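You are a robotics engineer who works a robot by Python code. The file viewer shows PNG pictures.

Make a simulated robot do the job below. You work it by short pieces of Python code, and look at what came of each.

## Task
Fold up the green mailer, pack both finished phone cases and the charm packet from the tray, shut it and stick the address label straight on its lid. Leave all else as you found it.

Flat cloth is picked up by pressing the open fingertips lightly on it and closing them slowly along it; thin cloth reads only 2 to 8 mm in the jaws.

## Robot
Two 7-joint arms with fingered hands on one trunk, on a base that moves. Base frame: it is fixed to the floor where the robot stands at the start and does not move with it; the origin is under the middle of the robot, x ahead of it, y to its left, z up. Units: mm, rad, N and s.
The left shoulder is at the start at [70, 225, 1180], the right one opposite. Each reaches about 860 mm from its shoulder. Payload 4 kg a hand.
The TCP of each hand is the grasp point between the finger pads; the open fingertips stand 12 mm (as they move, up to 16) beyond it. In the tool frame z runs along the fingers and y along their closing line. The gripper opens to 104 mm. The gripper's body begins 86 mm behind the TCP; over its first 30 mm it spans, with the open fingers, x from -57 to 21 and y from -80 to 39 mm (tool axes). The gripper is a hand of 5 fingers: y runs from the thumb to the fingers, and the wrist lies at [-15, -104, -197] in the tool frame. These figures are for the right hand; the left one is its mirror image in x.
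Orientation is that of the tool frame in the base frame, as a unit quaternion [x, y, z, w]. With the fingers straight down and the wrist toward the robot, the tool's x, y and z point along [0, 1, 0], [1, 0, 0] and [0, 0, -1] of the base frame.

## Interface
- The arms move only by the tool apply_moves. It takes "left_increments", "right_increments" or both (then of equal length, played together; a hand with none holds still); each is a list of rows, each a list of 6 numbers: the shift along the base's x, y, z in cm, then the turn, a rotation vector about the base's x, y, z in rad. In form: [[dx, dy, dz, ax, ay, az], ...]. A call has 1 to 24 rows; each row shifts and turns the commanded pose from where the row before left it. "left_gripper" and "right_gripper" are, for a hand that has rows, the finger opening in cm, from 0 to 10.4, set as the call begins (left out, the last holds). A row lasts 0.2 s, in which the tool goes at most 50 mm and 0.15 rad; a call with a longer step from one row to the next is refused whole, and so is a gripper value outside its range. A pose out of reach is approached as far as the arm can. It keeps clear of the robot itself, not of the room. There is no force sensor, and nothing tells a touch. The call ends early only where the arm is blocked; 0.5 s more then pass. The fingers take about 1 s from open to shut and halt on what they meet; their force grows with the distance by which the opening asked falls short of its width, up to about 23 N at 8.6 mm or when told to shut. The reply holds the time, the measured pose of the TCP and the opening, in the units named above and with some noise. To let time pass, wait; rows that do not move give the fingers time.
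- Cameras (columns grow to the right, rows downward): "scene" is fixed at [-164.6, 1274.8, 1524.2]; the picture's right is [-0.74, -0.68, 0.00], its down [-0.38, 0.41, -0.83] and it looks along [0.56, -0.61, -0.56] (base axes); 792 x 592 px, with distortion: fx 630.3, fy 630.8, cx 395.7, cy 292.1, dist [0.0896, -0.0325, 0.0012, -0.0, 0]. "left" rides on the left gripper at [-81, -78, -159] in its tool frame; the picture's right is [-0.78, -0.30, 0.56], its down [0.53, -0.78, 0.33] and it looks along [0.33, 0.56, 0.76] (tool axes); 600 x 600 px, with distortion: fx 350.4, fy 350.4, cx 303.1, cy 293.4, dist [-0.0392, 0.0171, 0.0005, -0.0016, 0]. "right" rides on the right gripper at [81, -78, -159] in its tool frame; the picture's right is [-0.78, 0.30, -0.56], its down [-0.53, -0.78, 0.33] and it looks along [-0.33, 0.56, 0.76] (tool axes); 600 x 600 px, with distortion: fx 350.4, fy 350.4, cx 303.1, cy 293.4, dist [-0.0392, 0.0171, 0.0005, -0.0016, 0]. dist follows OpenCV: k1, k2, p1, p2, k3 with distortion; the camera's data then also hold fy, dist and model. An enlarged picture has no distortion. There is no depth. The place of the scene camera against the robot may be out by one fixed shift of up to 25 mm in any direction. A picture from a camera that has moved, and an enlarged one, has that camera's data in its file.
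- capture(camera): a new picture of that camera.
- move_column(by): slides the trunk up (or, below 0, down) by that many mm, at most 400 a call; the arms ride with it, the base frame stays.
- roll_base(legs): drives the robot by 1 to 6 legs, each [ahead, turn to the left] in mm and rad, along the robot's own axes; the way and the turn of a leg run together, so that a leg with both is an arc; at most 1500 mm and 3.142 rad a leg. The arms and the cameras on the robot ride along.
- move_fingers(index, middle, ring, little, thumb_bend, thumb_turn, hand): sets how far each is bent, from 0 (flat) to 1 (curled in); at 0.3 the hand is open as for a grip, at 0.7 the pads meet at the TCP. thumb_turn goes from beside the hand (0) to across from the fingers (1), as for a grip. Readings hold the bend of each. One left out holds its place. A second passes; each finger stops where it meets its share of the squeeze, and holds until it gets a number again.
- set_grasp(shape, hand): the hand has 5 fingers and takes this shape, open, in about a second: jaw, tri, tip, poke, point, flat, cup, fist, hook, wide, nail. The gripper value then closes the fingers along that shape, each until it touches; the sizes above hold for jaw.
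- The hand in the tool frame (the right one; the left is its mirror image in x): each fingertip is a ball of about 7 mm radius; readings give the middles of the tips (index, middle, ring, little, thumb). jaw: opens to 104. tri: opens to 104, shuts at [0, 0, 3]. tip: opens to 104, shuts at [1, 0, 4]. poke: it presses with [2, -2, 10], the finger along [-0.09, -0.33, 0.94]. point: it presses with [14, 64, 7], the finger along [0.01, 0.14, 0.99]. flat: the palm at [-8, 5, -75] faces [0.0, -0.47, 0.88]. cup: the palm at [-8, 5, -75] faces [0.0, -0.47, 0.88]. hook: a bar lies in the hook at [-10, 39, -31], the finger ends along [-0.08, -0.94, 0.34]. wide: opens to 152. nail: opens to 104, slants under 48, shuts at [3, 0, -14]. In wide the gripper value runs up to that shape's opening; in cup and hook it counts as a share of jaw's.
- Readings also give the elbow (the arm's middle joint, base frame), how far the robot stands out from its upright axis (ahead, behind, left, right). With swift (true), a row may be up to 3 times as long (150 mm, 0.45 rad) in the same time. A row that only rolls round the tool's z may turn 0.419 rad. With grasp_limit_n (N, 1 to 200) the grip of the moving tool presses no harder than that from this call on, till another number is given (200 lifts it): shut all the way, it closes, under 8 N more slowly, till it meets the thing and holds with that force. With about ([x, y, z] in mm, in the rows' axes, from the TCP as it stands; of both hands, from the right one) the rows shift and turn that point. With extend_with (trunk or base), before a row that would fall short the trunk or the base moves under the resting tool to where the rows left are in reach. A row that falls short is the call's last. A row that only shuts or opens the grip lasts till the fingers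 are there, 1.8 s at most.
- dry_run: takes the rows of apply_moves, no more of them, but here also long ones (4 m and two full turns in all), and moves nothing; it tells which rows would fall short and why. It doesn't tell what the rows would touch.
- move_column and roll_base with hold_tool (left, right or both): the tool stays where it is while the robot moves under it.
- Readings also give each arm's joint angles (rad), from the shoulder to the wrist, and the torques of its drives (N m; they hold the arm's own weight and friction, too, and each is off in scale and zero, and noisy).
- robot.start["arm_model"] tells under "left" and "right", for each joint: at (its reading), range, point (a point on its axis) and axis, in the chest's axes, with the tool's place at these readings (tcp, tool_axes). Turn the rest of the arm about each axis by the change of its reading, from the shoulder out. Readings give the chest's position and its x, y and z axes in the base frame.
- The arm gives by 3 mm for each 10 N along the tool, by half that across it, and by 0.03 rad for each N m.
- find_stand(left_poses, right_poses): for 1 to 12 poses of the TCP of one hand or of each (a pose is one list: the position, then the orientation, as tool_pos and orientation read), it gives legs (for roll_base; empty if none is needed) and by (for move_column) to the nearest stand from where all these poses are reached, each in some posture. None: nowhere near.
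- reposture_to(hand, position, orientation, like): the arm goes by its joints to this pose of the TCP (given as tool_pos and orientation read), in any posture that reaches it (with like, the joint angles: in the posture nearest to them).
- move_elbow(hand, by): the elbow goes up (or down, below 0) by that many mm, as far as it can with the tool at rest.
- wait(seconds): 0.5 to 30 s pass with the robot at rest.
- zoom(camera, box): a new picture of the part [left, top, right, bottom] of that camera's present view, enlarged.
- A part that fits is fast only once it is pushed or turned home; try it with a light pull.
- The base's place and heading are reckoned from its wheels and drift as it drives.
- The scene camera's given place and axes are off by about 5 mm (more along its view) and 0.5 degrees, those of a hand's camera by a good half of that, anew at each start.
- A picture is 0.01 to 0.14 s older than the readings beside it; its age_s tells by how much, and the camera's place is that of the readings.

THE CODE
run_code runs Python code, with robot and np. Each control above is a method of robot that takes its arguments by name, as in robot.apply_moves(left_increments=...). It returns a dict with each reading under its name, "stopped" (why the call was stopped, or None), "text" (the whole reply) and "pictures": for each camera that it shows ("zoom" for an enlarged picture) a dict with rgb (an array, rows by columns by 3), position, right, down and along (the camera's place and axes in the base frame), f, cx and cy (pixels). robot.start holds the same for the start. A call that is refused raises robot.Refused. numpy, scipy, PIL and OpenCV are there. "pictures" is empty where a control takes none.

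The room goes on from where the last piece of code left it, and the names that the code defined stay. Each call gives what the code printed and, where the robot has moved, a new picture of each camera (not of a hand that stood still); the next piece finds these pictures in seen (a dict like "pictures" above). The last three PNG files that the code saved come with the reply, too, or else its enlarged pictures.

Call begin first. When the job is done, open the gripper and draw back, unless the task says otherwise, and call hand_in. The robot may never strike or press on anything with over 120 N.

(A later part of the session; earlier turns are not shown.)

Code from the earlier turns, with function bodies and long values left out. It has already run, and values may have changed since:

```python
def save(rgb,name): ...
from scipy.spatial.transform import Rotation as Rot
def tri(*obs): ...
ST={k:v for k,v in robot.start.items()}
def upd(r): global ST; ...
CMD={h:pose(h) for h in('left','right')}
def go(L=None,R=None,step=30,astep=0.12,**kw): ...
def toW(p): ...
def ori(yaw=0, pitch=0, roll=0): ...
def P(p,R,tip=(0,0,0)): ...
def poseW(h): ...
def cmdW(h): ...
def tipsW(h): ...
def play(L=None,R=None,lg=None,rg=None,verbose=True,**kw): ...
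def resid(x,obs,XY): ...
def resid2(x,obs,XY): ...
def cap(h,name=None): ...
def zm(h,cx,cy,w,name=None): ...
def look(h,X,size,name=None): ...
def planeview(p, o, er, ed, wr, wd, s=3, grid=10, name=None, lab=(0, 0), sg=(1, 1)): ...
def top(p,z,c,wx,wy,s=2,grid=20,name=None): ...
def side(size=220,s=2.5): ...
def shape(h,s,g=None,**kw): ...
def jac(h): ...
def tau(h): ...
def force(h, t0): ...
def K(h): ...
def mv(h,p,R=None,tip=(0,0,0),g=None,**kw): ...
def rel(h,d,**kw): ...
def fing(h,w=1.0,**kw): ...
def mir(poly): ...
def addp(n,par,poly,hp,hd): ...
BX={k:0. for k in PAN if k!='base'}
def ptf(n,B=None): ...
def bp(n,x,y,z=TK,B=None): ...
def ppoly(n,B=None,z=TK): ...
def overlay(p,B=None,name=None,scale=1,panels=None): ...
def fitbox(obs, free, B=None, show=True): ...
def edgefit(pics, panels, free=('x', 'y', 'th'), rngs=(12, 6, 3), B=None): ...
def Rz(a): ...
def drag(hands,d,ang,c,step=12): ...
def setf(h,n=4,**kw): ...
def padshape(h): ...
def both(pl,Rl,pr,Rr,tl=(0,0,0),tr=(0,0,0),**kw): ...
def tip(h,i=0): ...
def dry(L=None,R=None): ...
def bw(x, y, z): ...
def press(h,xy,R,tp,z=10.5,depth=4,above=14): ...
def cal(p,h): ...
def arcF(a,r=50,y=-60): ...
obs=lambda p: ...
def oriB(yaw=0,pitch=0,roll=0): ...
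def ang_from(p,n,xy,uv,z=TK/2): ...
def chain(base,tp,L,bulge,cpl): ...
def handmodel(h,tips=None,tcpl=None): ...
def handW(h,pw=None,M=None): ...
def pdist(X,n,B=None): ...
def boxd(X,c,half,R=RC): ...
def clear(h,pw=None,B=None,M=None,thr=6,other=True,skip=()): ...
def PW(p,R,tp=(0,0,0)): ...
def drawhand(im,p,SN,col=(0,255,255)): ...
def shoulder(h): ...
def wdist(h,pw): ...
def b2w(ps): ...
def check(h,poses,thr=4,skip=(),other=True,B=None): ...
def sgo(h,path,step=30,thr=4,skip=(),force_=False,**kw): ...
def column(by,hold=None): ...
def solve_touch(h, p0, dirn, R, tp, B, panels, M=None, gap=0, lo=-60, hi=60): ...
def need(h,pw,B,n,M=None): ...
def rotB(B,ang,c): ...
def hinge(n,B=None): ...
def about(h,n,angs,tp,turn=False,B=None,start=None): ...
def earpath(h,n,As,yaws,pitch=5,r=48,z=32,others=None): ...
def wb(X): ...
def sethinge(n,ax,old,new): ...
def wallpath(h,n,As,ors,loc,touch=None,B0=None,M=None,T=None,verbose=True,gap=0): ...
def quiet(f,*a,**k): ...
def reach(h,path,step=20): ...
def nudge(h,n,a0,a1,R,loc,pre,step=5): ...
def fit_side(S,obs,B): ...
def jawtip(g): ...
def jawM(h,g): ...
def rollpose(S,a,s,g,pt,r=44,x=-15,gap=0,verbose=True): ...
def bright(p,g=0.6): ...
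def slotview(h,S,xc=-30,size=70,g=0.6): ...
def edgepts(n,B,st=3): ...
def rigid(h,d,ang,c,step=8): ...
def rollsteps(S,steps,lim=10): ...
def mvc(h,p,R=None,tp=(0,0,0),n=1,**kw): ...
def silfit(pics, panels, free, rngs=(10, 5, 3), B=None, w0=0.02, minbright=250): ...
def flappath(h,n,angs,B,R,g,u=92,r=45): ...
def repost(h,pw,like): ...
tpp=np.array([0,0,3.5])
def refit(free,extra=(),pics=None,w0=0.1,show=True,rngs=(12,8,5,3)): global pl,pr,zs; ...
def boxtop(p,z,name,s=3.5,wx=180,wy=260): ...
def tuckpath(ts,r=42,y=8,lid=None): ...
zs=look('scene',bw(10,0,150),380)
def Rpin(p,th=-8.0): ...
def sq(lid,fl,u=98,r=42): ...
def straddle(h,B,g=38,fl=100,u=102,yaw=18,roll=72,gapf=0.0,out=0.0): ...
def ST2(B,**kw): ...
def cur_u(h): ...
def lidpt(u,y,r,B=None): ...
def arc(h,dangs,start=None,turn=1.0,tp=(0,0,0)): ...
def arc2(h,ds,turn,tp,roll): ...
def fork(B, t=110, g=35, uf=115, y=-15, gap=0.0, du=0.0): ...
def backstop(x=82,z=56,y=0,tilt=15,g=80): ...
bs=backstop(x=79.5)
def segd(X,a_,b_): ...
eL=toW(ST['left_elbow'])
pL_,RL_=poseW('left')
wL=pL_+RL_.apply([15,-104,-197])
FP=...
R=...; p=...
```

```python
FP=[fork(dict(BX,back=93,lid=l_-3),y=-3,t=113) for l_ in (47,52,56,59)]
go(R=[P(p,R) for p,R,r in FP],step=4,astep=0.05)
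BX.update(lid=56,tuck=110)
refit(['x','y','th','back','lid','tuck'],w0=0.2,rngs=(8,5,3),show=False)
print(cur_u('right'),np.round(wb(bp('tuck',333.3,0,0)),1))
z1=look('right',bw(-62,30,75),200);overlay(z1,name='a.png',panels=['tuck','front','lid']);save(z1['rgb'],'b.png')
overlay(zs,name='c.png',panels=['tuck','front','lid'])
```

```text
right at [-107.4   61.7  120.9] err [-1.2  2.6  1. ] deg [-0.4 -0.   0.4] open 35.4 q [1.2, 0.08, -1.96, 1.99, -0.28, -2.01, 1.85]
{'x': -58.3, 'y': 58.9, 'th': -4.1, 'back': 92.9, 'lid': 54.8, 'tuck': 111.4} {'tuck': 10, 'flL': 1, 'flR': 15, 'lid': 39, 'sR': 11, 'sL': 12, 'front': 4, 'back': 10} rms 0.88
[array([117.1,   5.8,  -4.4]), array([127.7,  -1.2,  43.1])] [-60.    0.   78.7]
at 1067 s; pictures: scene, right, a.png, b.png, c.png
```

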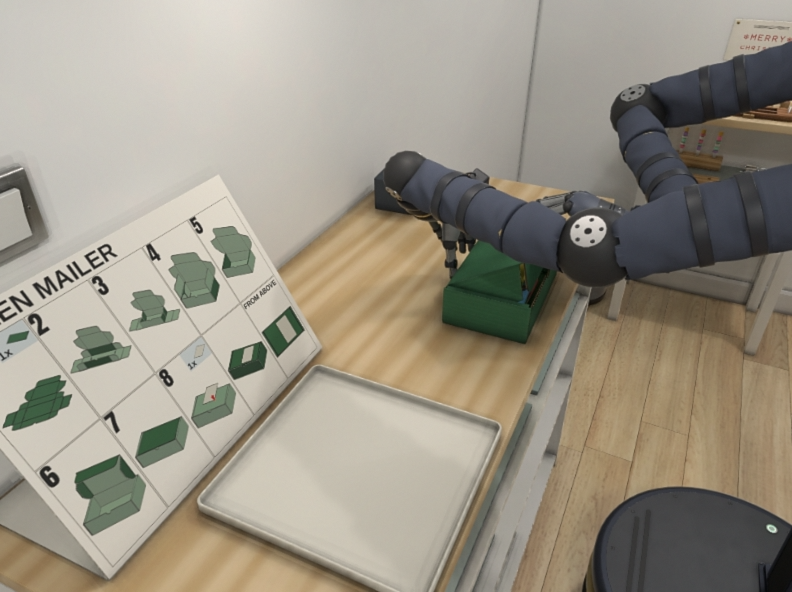

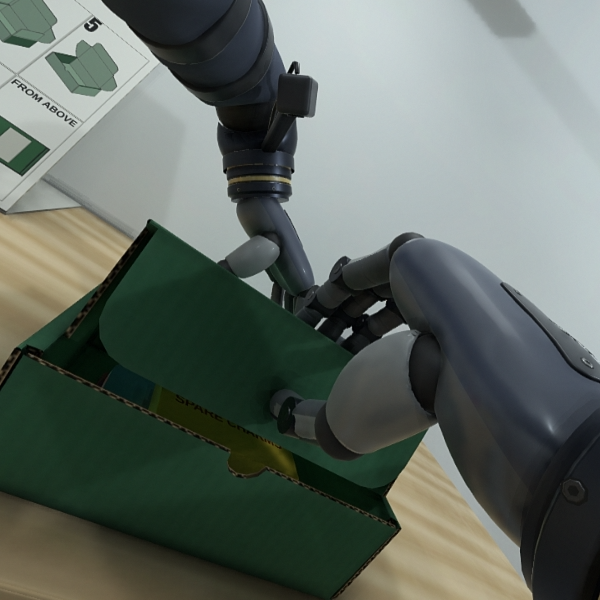

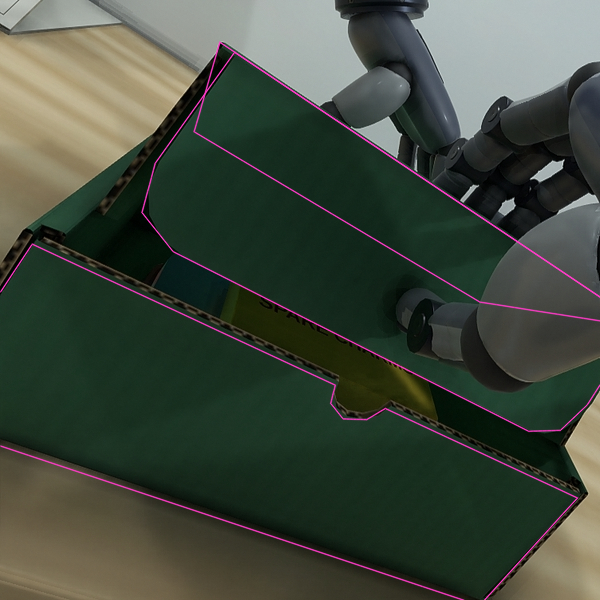

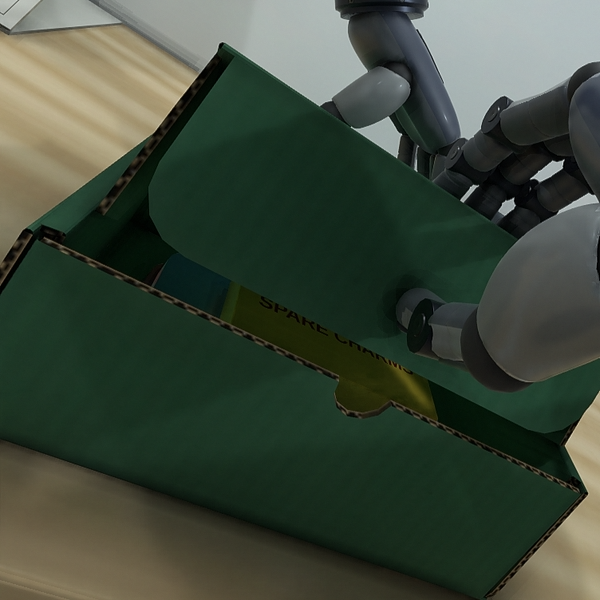

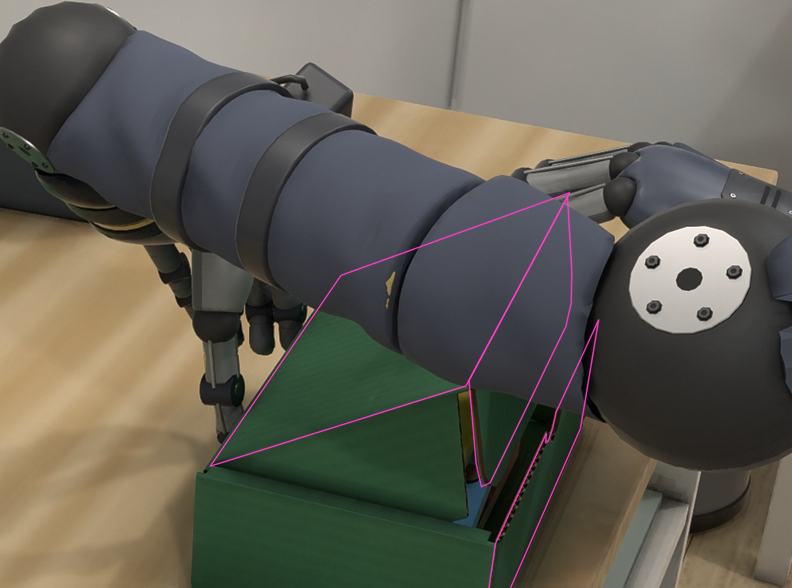

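```python
o,a=hinge('lid');ftR=np.array(ST['right_fingertips'])
print(np.round(wb(tipsW('right')[4]),1))
Rr=arc('right',[2.5,5,7.5,9.5],turn=0.6,tp=ftR[4]);print(reach('right',Rr))
print(np.round(wb(b2w(Rr[-1])[0]+b2w(Rr[-1])[1].apply(ftR[4])),1))
go(R=Rr,step=3,astep=0.04)
BX.update(lid=65)
refit(['lid','tuck'],w0=0.2,rngs=(8,5,3),show=False)
print(cur_u('right'),np.round(wb(bp('tuck',333.3,0,0)),1),np.round(wb(tipsW('right')[4]),1))
z1=look('right',bw(-62,30,75),200,'a.png')
overlay(zs,name='c.png',panels=['tuck','front','lid'])
```

```text
[-63.5  -1.2 101.5]
(True, 'every row is in reach')
[-65.7  -3.5  78.8]
right at [-113.2   61.1  101.7] err [-1.5  1.6  2.2] deg [ 0.  -0.1  0.1] open 34.1 q [0.98, 0.12, -1.91, 1.92, -0.62, -1.95, 1.72]
{'lid': 65.2, 'tuck': 110.1} {'tuck': 12, 'flR': 13, 'lid': 39, 'sR': 15, 'sL': 12, 'front': 5, 'back': 9} rms 0.97
[array([114.5,   4.6,  -6.8]), array([129.7,  -1.4,  40.8])] [-61.2  -0.   55.6] [-68.4  -1.4  80.3]
at 1070 s; pictures: scene, right, a.png, c.png
```

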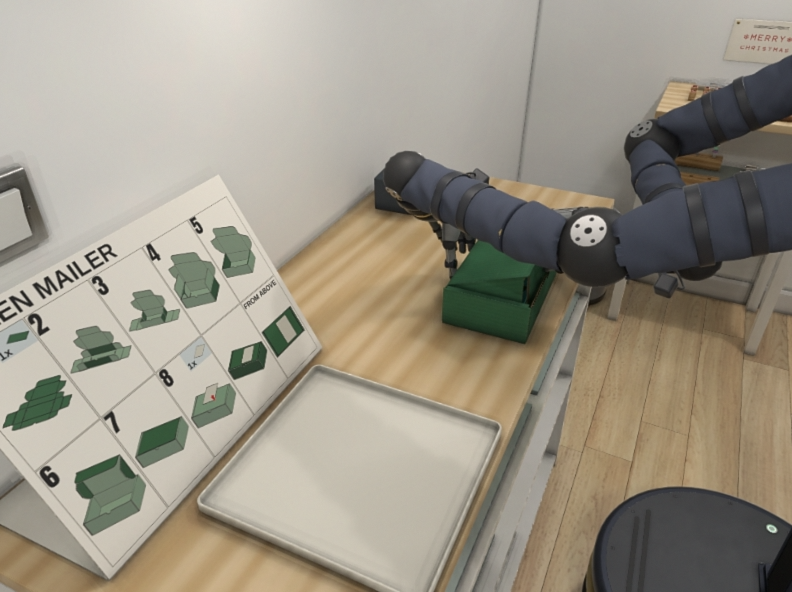

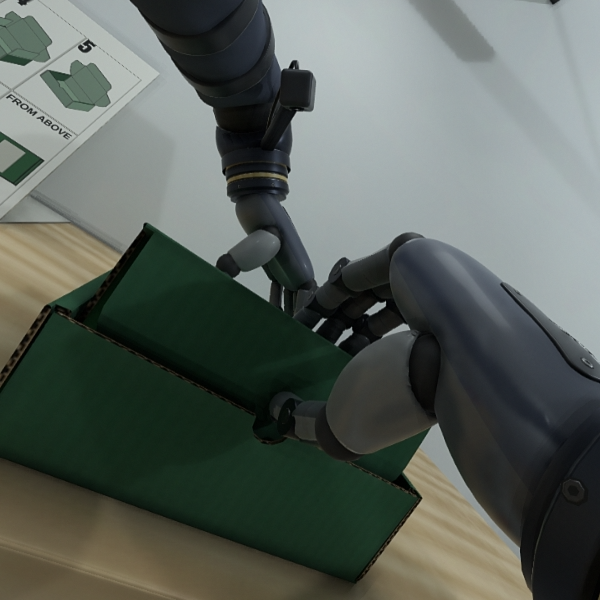

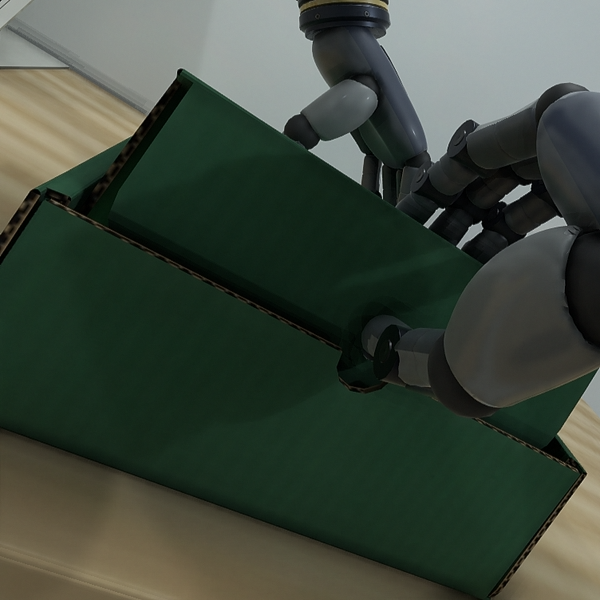

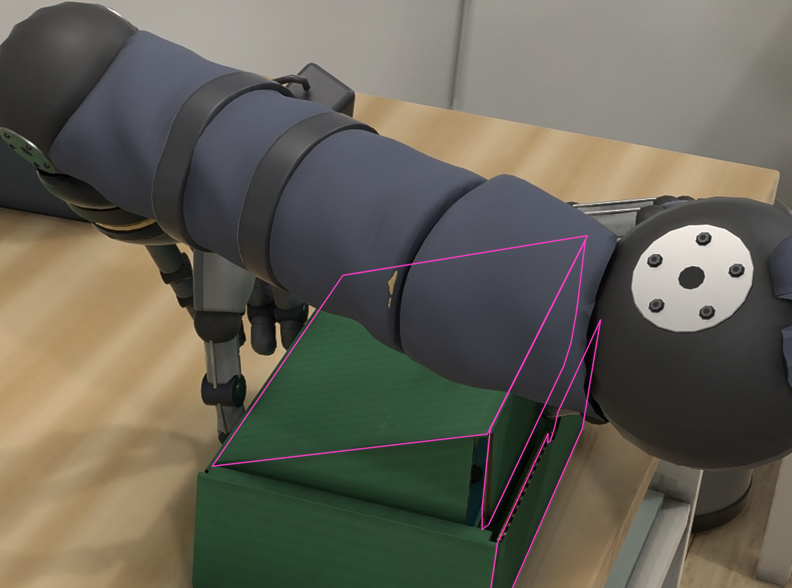

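```python
o,a=hinge('lid');ftR=np.array(ST['right_fingertips']);p0,R0=cmdW('right');tpF=(ftR[0]+ftR[1])/2;x0=p0+R0.apply(tpF)
def closepose(d,dp):
    Q=Rot.from_rotvec(a*np.radians(d));return P(o+Q.apply(x0-o),Rot.from_rotvec(a*np.radians(dp))*R0,tpF)
Rr=[closepose(d,dp) for d,dp in ((1.5,-5),(3,-12),(5,-20),(8,-28),(11,-33),(14,-35))]
for (d,ps) in zip((1.5,3,5,8,11,14),Rr):
    pw=b2w(ps);print(d,np.round(wb(pw[0]+pw[1].apply(ftR[4]))),clear('right',pw,B=dict(BX,lid=BX['lid']+d,tuck=104-d*0.5),thr=8))
print(reach('right',Rr))
go(R=Rr,step=3,astep=0.04)
BX.update(lid=79,tuck=97)
refit(['x','y','th','lid','front'],w0=0.2,rngs=(8,5,3),show=False)
print(cur_u('right'))
z1=look('right',bw(-62,30,60),240,'a.png')
overlay(zs,name='c.png',panels=['tuck','front','lid'])
```

```text
1.5 [-71.  -3.  78.] {'front': ('th3', 5.1), 'lid': ('rng3', -2.2), 'tuck': ('th3', -1.4)}
3 [-76.  -3.  80.] {'front': ('th3', 7.4), 'lid': ('mid3', -2.0), 'tuck': ('th3', 3.7)}
5 [-82.  -3.  82.] {'lid': ('mid3', -2.0)}
8 [-87.  -3.  83.] {'lid': ('mid3', -2.0)}
11 [-90.  -3.  82.] {'lid': ('mid3', -2.0)}
14 [-92.  -3.  78.] {'lid': ('mid3', -2.0)}
(True, 'every row is in reach')
right at [-125.9   62.9   88.2] err [0.7 2.3 0.9] deg [-0.2 -0.3  0.5] open 35.0 q [0.74, 0.13, -1.34, 2.02, -0.17, -1.85, 1.29]
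{'x': -58.5, 'y': 58.3, 'th': -4.0, 'lid': 79.2, 'front': 89.3} {'flR': 7, 'lid': 33, 'sL': 19, 'sR': 21, 'front': 7, 'back': 22, 'base': 1} rms 0.71
[array([112.2,   6.5,  -6.7]), array([157.9,  -0.6,  13.7])]
at 1074 s; pictures: scene, right, a.png, c.png
```

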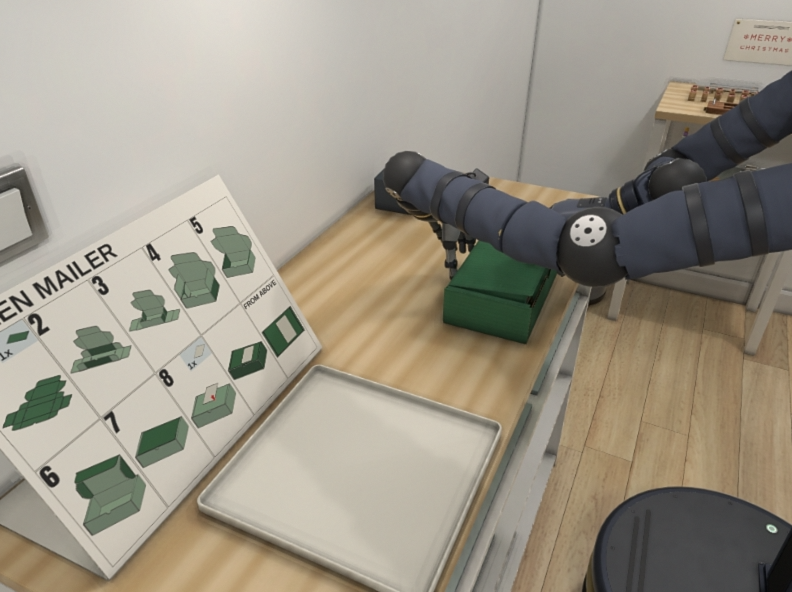

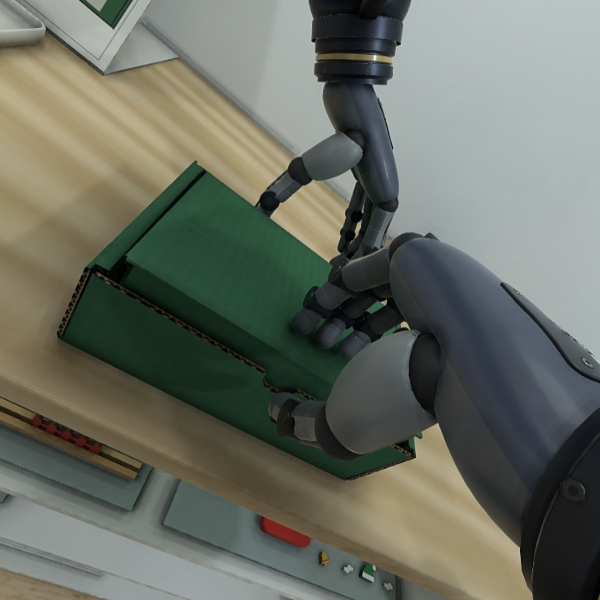

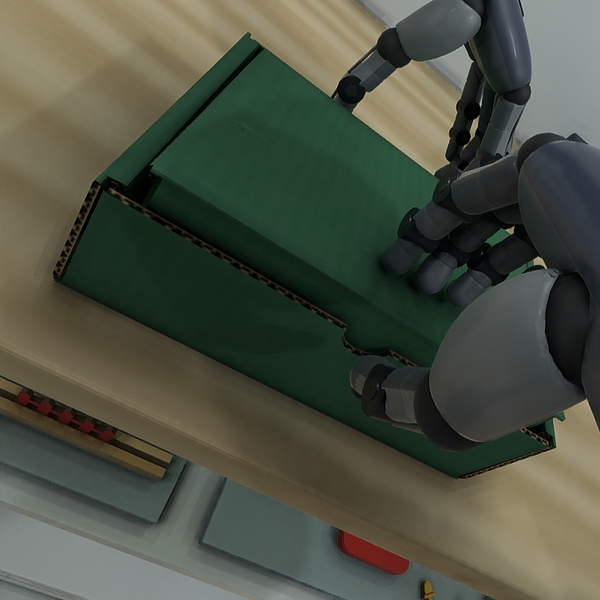

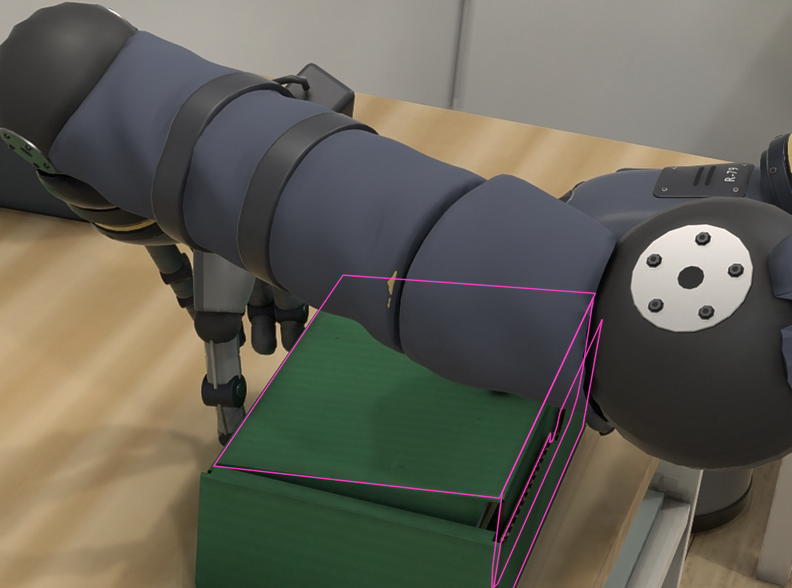

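```python
ex=Rz(BX['th']).apply([1,0,0])
rel('left',ex*7,step=4,verbose=False)
t0=tau('right');z0=tipsW('right')[:2,2].mean();print(z0)
rel('right',[0,0,-(z0-76.5)],step=3,verbose=False);print(force('right',t0),tipsW('right')[:3,2])
rel('right',[0,0,-3],step=2,verbose=False);print(force('right',t0),tipsW('right')[:3,2])
rel('right',[0,0,-3],step=2,verbose=False);print(force('right',t0),tipsW('right')[:3,2])
z1=look('right',bw(-62,30,60),240,'a.png')
```

```text
91.86100271667077
[-0.2 -0.6  1. ] [77.5 78.  81.8]
[-1.2 -3.3  4.8] [75.7 76.2 80. ]
[ 0.9 -1.7  9.5] [75.4 75.9 79.7]
at 1077 s; pictures: scene, right, left, a.png
```

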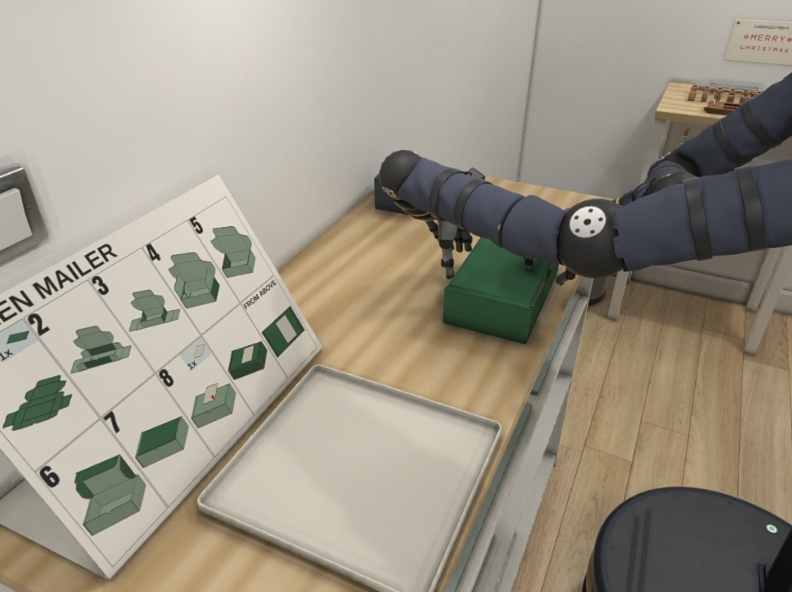

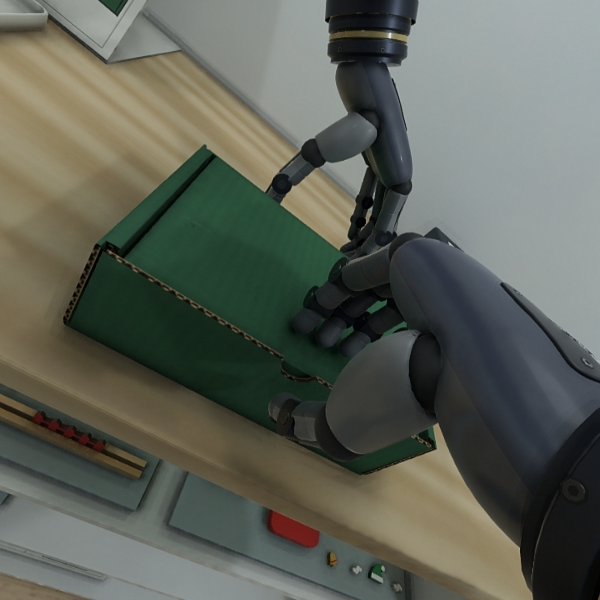

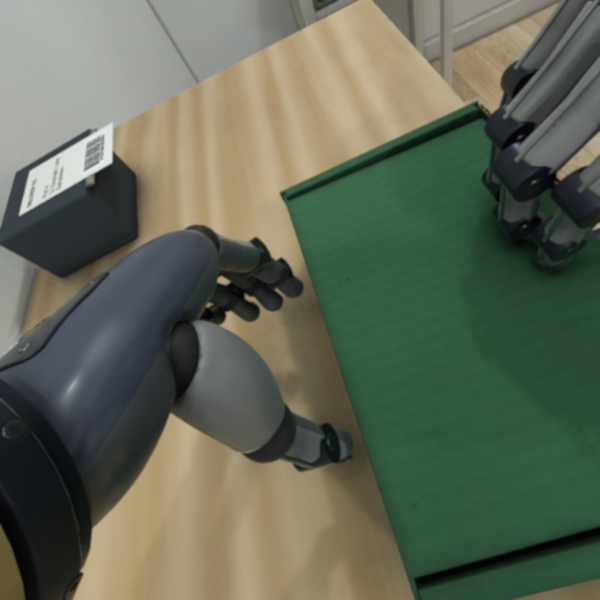

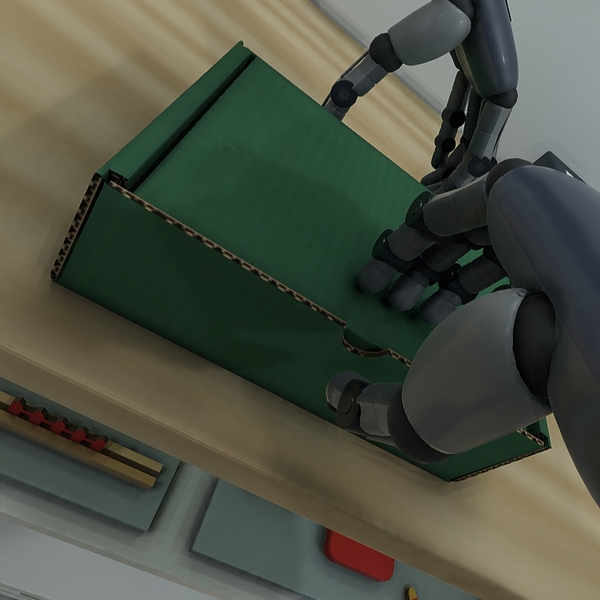

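```python
rel('right',[0,0,14],step=2.5,verbose=False)
rel('right',[0,0,50],step=12,verbose=False)
rel('left',ex*10+[0,0,110],step=20,verbose=False)
BX.update(lid=88,back=92,tuck=90,flL=90,flR=90,front=90)
sgo('left',[P([10,220,190],ori(-60,0,-10)),P([-50,260,150],ori(-15,15,-45))])
sgo('right',[P([-110,-100,170],ori(10,20,30))])
upd(robot.wait(seconds=5))
refit(['x','y','th','lid','back'],w0=0.2,rngs=(8,5,3),show=False)
look('left',bw(-30,60,60),220,'a.png');look('right',bw(-30,-60,60),220,'b.png');save(zs['rgb'],'c.png')
```

```text
left at [-50.7 260.4 149.4] err [-0.7  0.4 -0.6] deg [-0.2 -0.2  0.3] open 80.6 q [0.11, 1.21, -0.28, 1.95, 1.68, -0.5, 0.35]
right at [-108.1  -97.4  169.6] err [ 1.9  2.6 -0.4] deg [-0.   0.2  0. ] open 35.3 q [0.51, 0.95, -0.73, 2.37, 0.5, -0.95, 1.27]
{'x': -57.6, 'y': 57.7, 'th': -4.2, 'lid': 80.1, 'back': 92.7} {'tuck': 10, 'flR': 10, 'lid': 64, 'sL': 20, 'sR': 30, 'front': 10, 'back': 58, 'flL': 4, 'base': 1} rms 1.08
at 1093 s; pictures: scene, right, left, a.png, b.png, c.png
```

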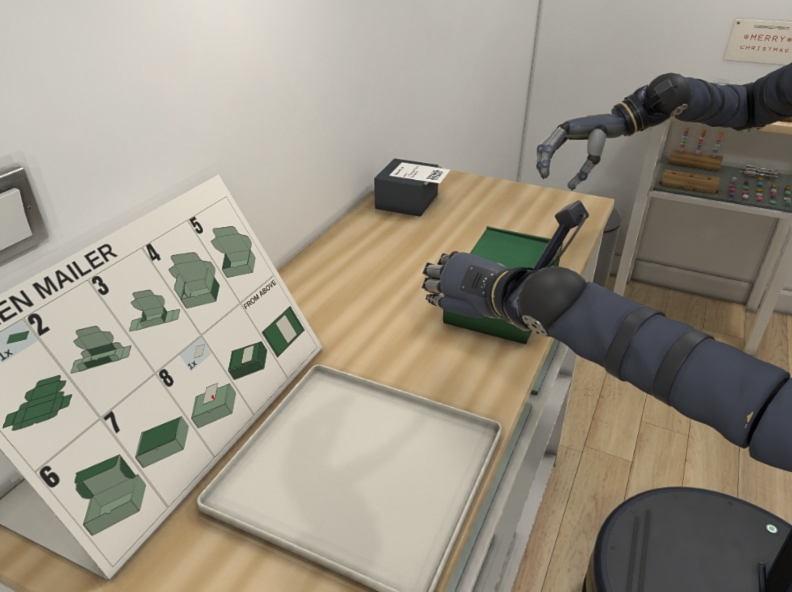

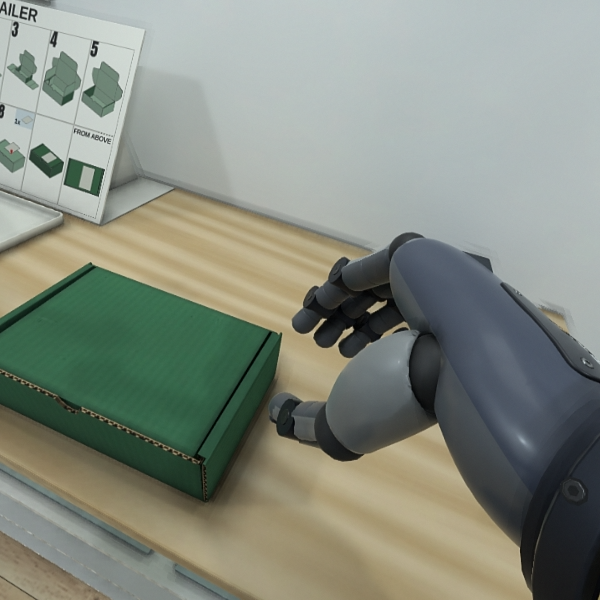

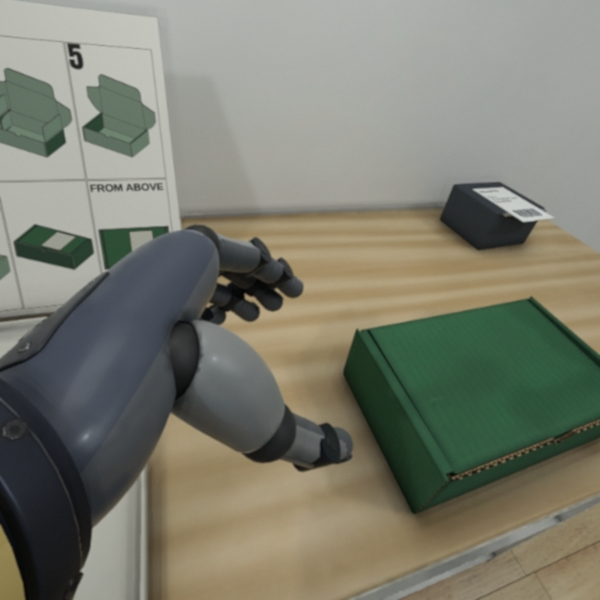

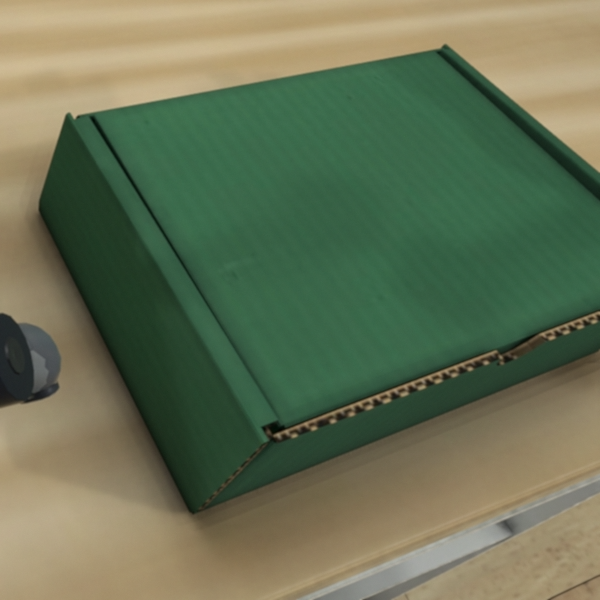

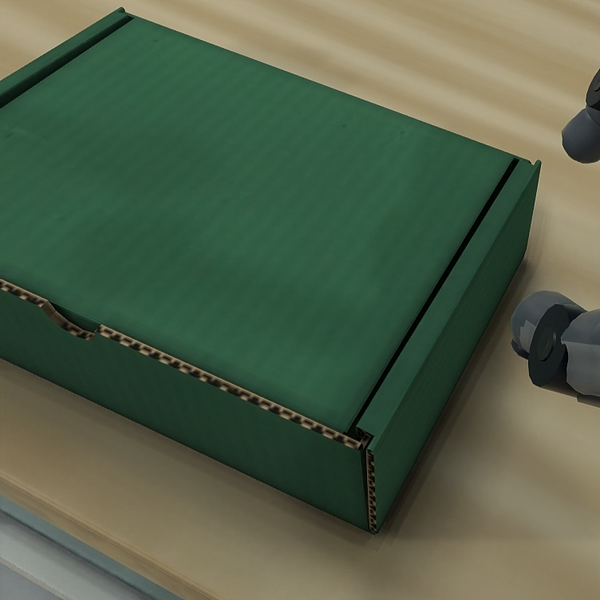

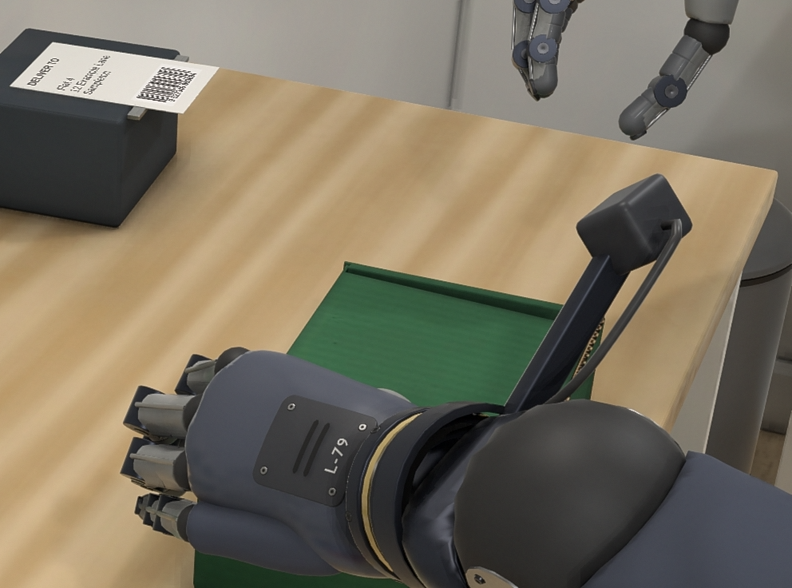

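```python
BX.update(lid=89,back=91,tuck=90)
sgo('right',[P([40,-330,190],ori(0,10,10))])
pr=cap('right');zr1=look('right',[195,-245,72],170,'a.png')
zs1=look('scene',[195,-245,60],170,'b.png')
zl1=look('left',[195,-245,60],170,'c.png')
```

```text
right at [  40.2 -329.3  189.8] err [ 0.2  0.7 -0.2] deg [-0.   0.   0.2] open 35.3 q [0.94, 1.02, -0.77, 1.67, 1.05, -1.02, 0.53]
at 1095 s; pictures: scene, right, a.png, b.png, c.png
```

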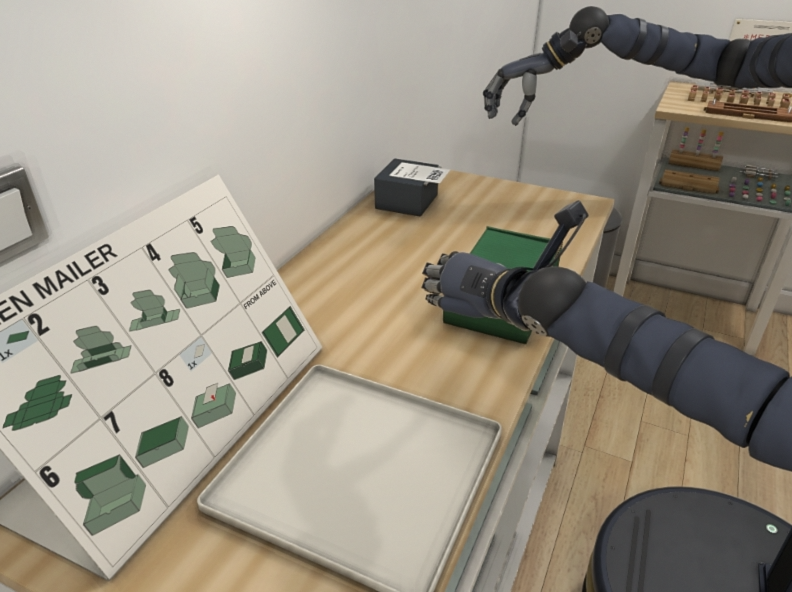

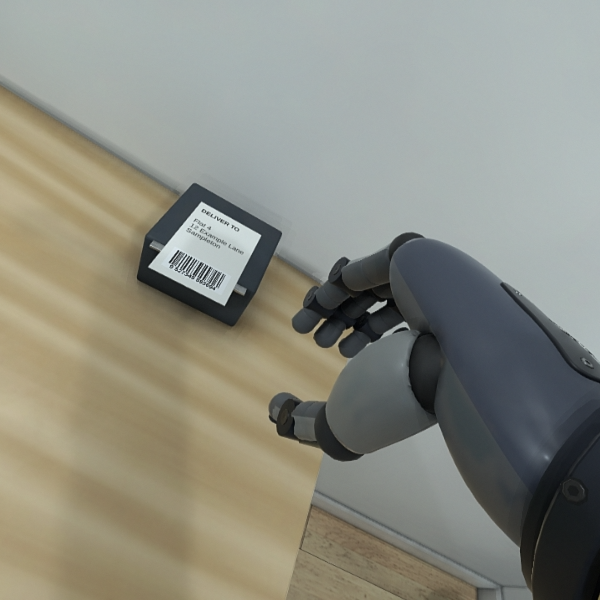

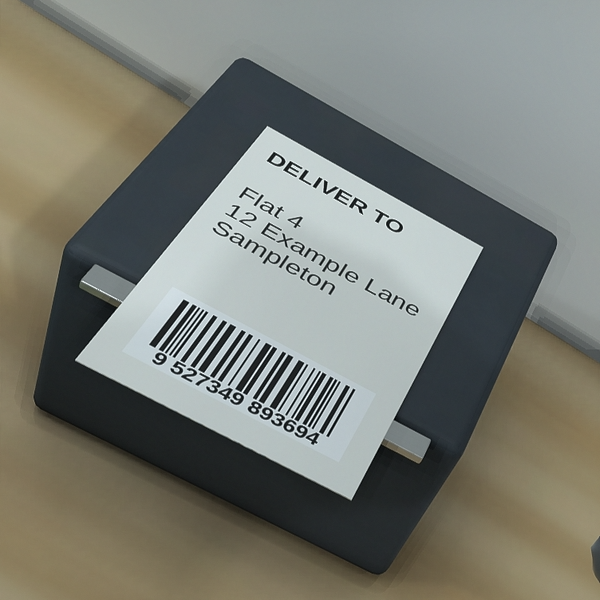

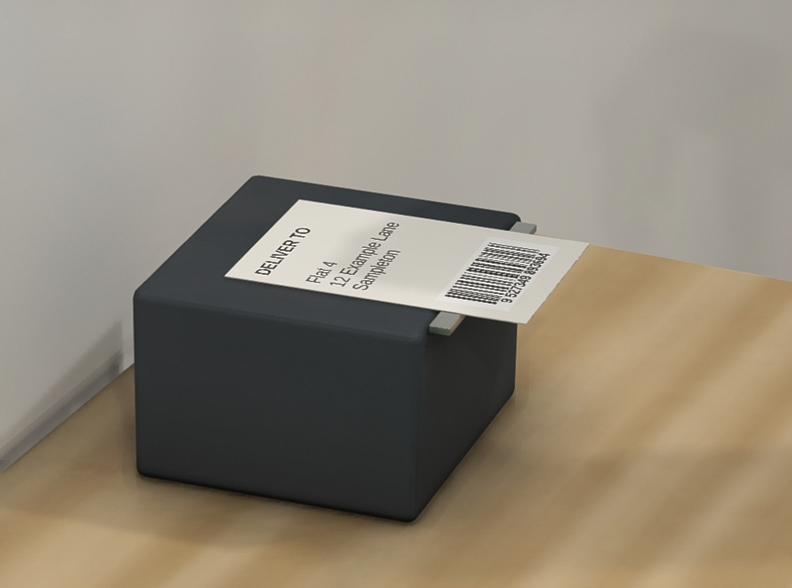

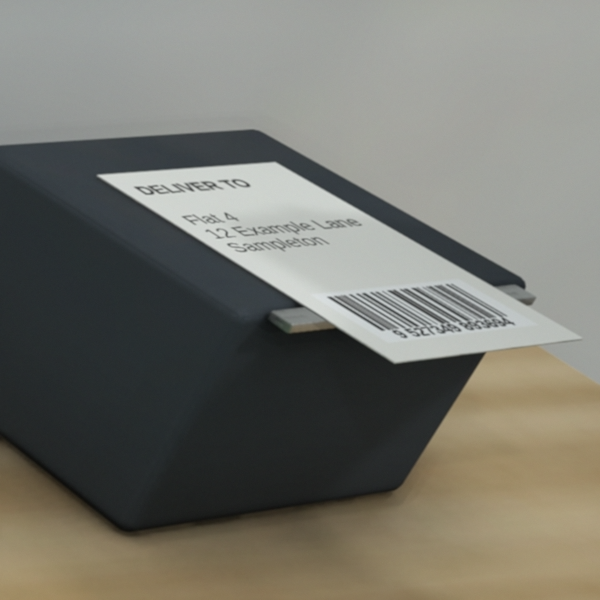

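```python
C={'BL':((267,126),(225,277),(97,175)),'BR':((483,248),(299,199),(276,163)),'FL':((75,361),(526,323),(392,363)),'FR':((352,500),(588,242),(582,339)),'barL':((80,281),(446,329),(291,324)),'barR':((420,459),(537,225),(535,297))}
LC={}
for k,(a_,b_,c_) in C.items():
    r3=tri((zr1,*a_),(zs1,*b_),(zl1,*c_));r2=tri((zr1,*a_),(zl1,*c_));print(k,r3,r2)
    LC[k]=np.array(r3[0] if isinstance(r3,tuple) else r3)
print(np.linalg.norm(LC['BL']-LC['FL']),np.linalg.norm(LC['BR']-LC['FR']),np.linalg.norm(LC['BL']-LC['BR']),np.linalg.norm(LC['FL']-LC['FR']))
```

```text
BL (array([ 250.6, -208. ,   75.8]), [0.7, 1.7, 1.2]) (array([ 251.7, -208.3,   76.1]), [0.3, 0.3])
BR (array([ 248.8, -283.7,   76.1]), [0.5, 1.2, 0.9]) (array([ 249.7, -284. ,   76.1]), [0.2, 0.2])
FL (array([ 137.6, -205.7,   75.6]), [0.5, 1.5, 1.2]) (array([ 138.5, -205.8,   75.6]), [0.4, 0.4])
FR (array([ 136. , -281.3,   76. ]), [0.4, 1.2, 0.8]) (array([ 136.6, -281.5,   76.2]), [0.3, 0.3])
barL (array([ 162.5, -194.3,   74.6]), [0.2, 1.1, 1.0]) (array([ 162.8, -194.5,   75.2]), [0.4, 0.4])
barR (array([ 159.2, -292.9,   75.1]), [0.5, 1.7, 1.4]) (array([ 160.2, -293.2,   75.3]), [0.5, 0.5])
113.11553616801474 112.81089801502006 75.64515658244477 75.63988485525115
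at 1095 s; pictures: none, as the robot has not moved
```

```python
LF=np.array([137.4,-243.6,75.9]);la=-1.2;lx=Rz(la).apply([1,0,0])
shape('right','tri',30,grasp_limit_n=12);print(ST['right_fingertips'],ST['right_opening'])
RL0=ori(la,62);G=LF+lx*13
pathG=[P([20,-260,160],ori(0,45)),P(G-lx*50+[0,0,5],RL0,tpp),P(G,RL0,tpp)]
print(clear('right',PW(G,RL0,tpp),thr=40,other=False))
print(reach('right',pathG))
print(reach('right',pathG+[P(G-lx*120+[0,0,60],RL0,tpp),P(bw(-45,0,150),oriB(0,62),tpp),P(bw(-45,0,92),oriB(0,75),tpp)],step=40))
```

```text
[[7.6, 22.2, 3.4], [-9.2, 21.1, 3.2], [-25.7, -7.2, -55.3], [-37.3, -8.1, -61.4], [-0.9, -23.7, 3.1]] 29.2
{'table': ('wrist', 35.9), 'disp': ('th3', -2.5)}
(True, 'every row is in reach')
(True, 'every row is in reach')
at 1100 s; pictures: scene, right
```

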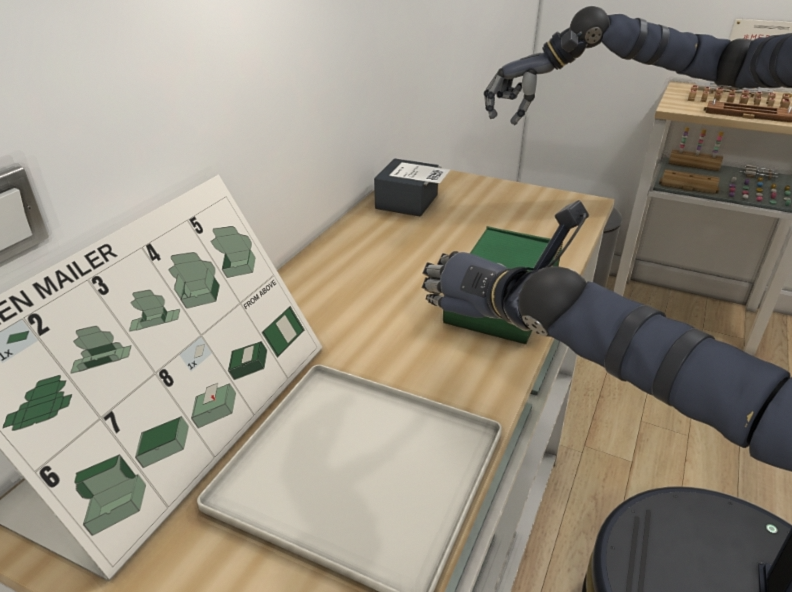

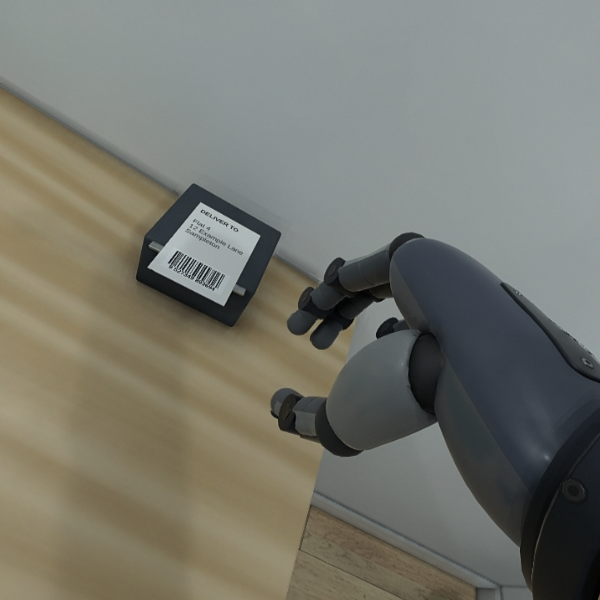

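```python
RL0=ori(la,65);tpp=np.array([-0.8,-0.5,3.3])
sgo('right',[P([20,-260,160],ori(0,45)),P(G-lx*55+[0,0,6],RL0,tpp)],step=20)
print(toW(ST['right_elbow']))
off=mvc('right',G-lx*30,RL0,tpp,step=8)
mv('right',G+off,RL0,tpp,step=5);print(tipsW('right')[[0,1,4]])
look('left',G,110,'a.png');look('scene',G,150,'b.png')
```

```text
right at [  93.9 -240.4   84.4] err [1.3 1.5 0.7] deg [-0.2 -0.4 -0.1] open 29.1 q [0.26, 0.38, -0.38, 1.46, -1.8, -0.34, 2.21]
[-432.1 -320.4   86.8]
right tip at [ 121.6 -244.    75.1]
right at [ 148.1 -244.    76.3] err [ 1.   1.7 -0.6] deg [-0.  -0.  -0.1] open 29.1 q [0.46, 0.38, -0.53, 1.2, -1.89, -0.41, 2.42]
[[ 160.7 -236.7   95. ]
 [ 159.6 -253.5   94.1]
 [ 140.8 -244.8   53.5]]
at 1106 s; pictures: scene, right, a.png, b.png
```

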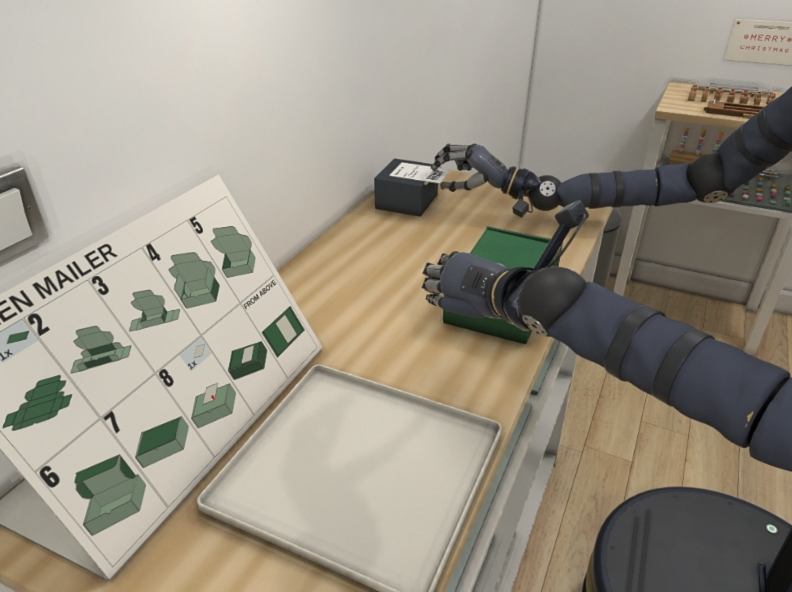

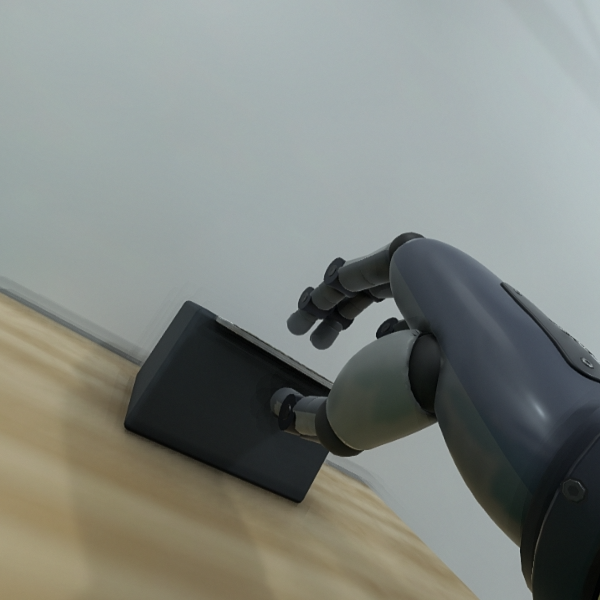

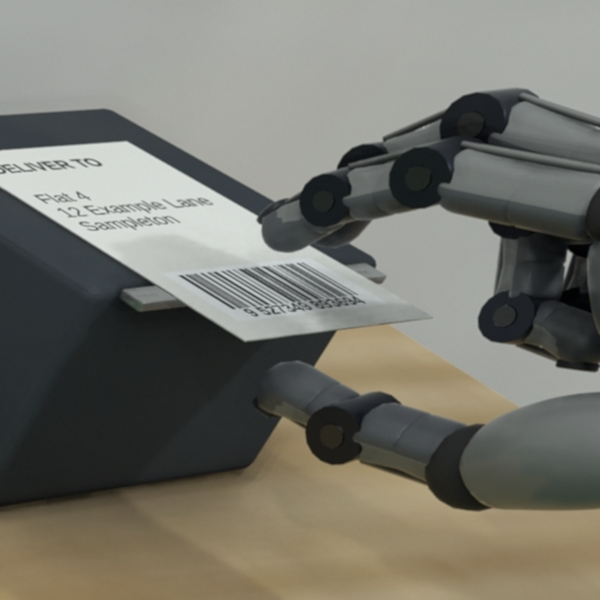

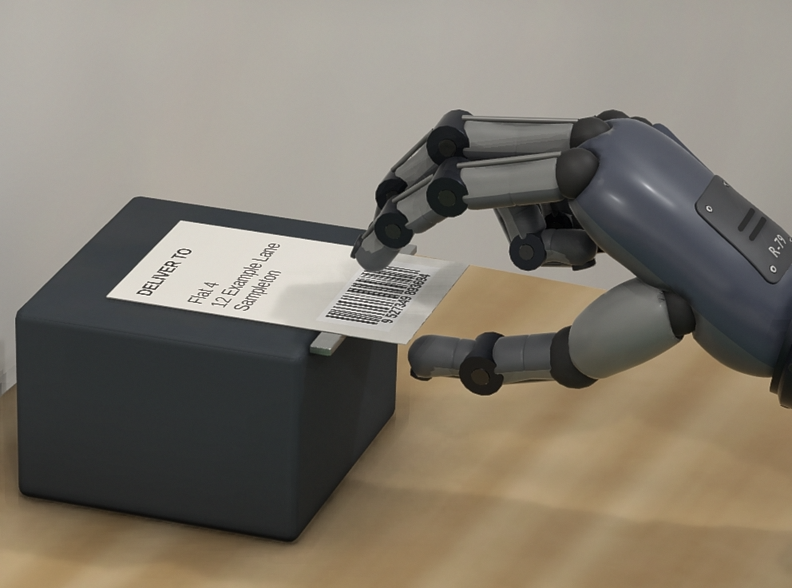

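```python
rel('right',[0.5,1.2,2.4],verbose=False);print(tipsW('right')[[0,1,4]])
play(R=[CMD['right']]*3,rg=12,verbose=False)
play(R=[CMD['right']]*5,rg=0,grasp_limit_n=12);print(tipsW('right')[[0,1,4]],ST['right_fingertips'])
look('left',[190,-245,76],150,'a.png');look('scene',[180,-245,70],170,'b.png')
```

```text
[[ 160.8 -233.8   99. ]
 [ 159.8 -250.6   98.1]
 [ 141.  -241.9   57.5]]
right at [ 147.6 -242.4   79.1] err [ 0.   2.2 -0.2] deg [-0.  -0.4  0. ] open 0.1 q [0.46, 0.38, -0.53, 1.2, -1.89, -0.41, 2.41]
[[ 154.4 -234.3   82.8]
 [ 153.9 -251.3   83.6]
 [ 147.8 -242.8   72.9]] [[8.2, 6.1, 4.5], [-8.8, 6.8, 4.0], [-24.3, -5.1, -65.2], [-37.4, -5.2, -69.8], [-0.4, -5.5, 2.8]]
at 1111 s; pictures: scene, right, a.png, b.png
```

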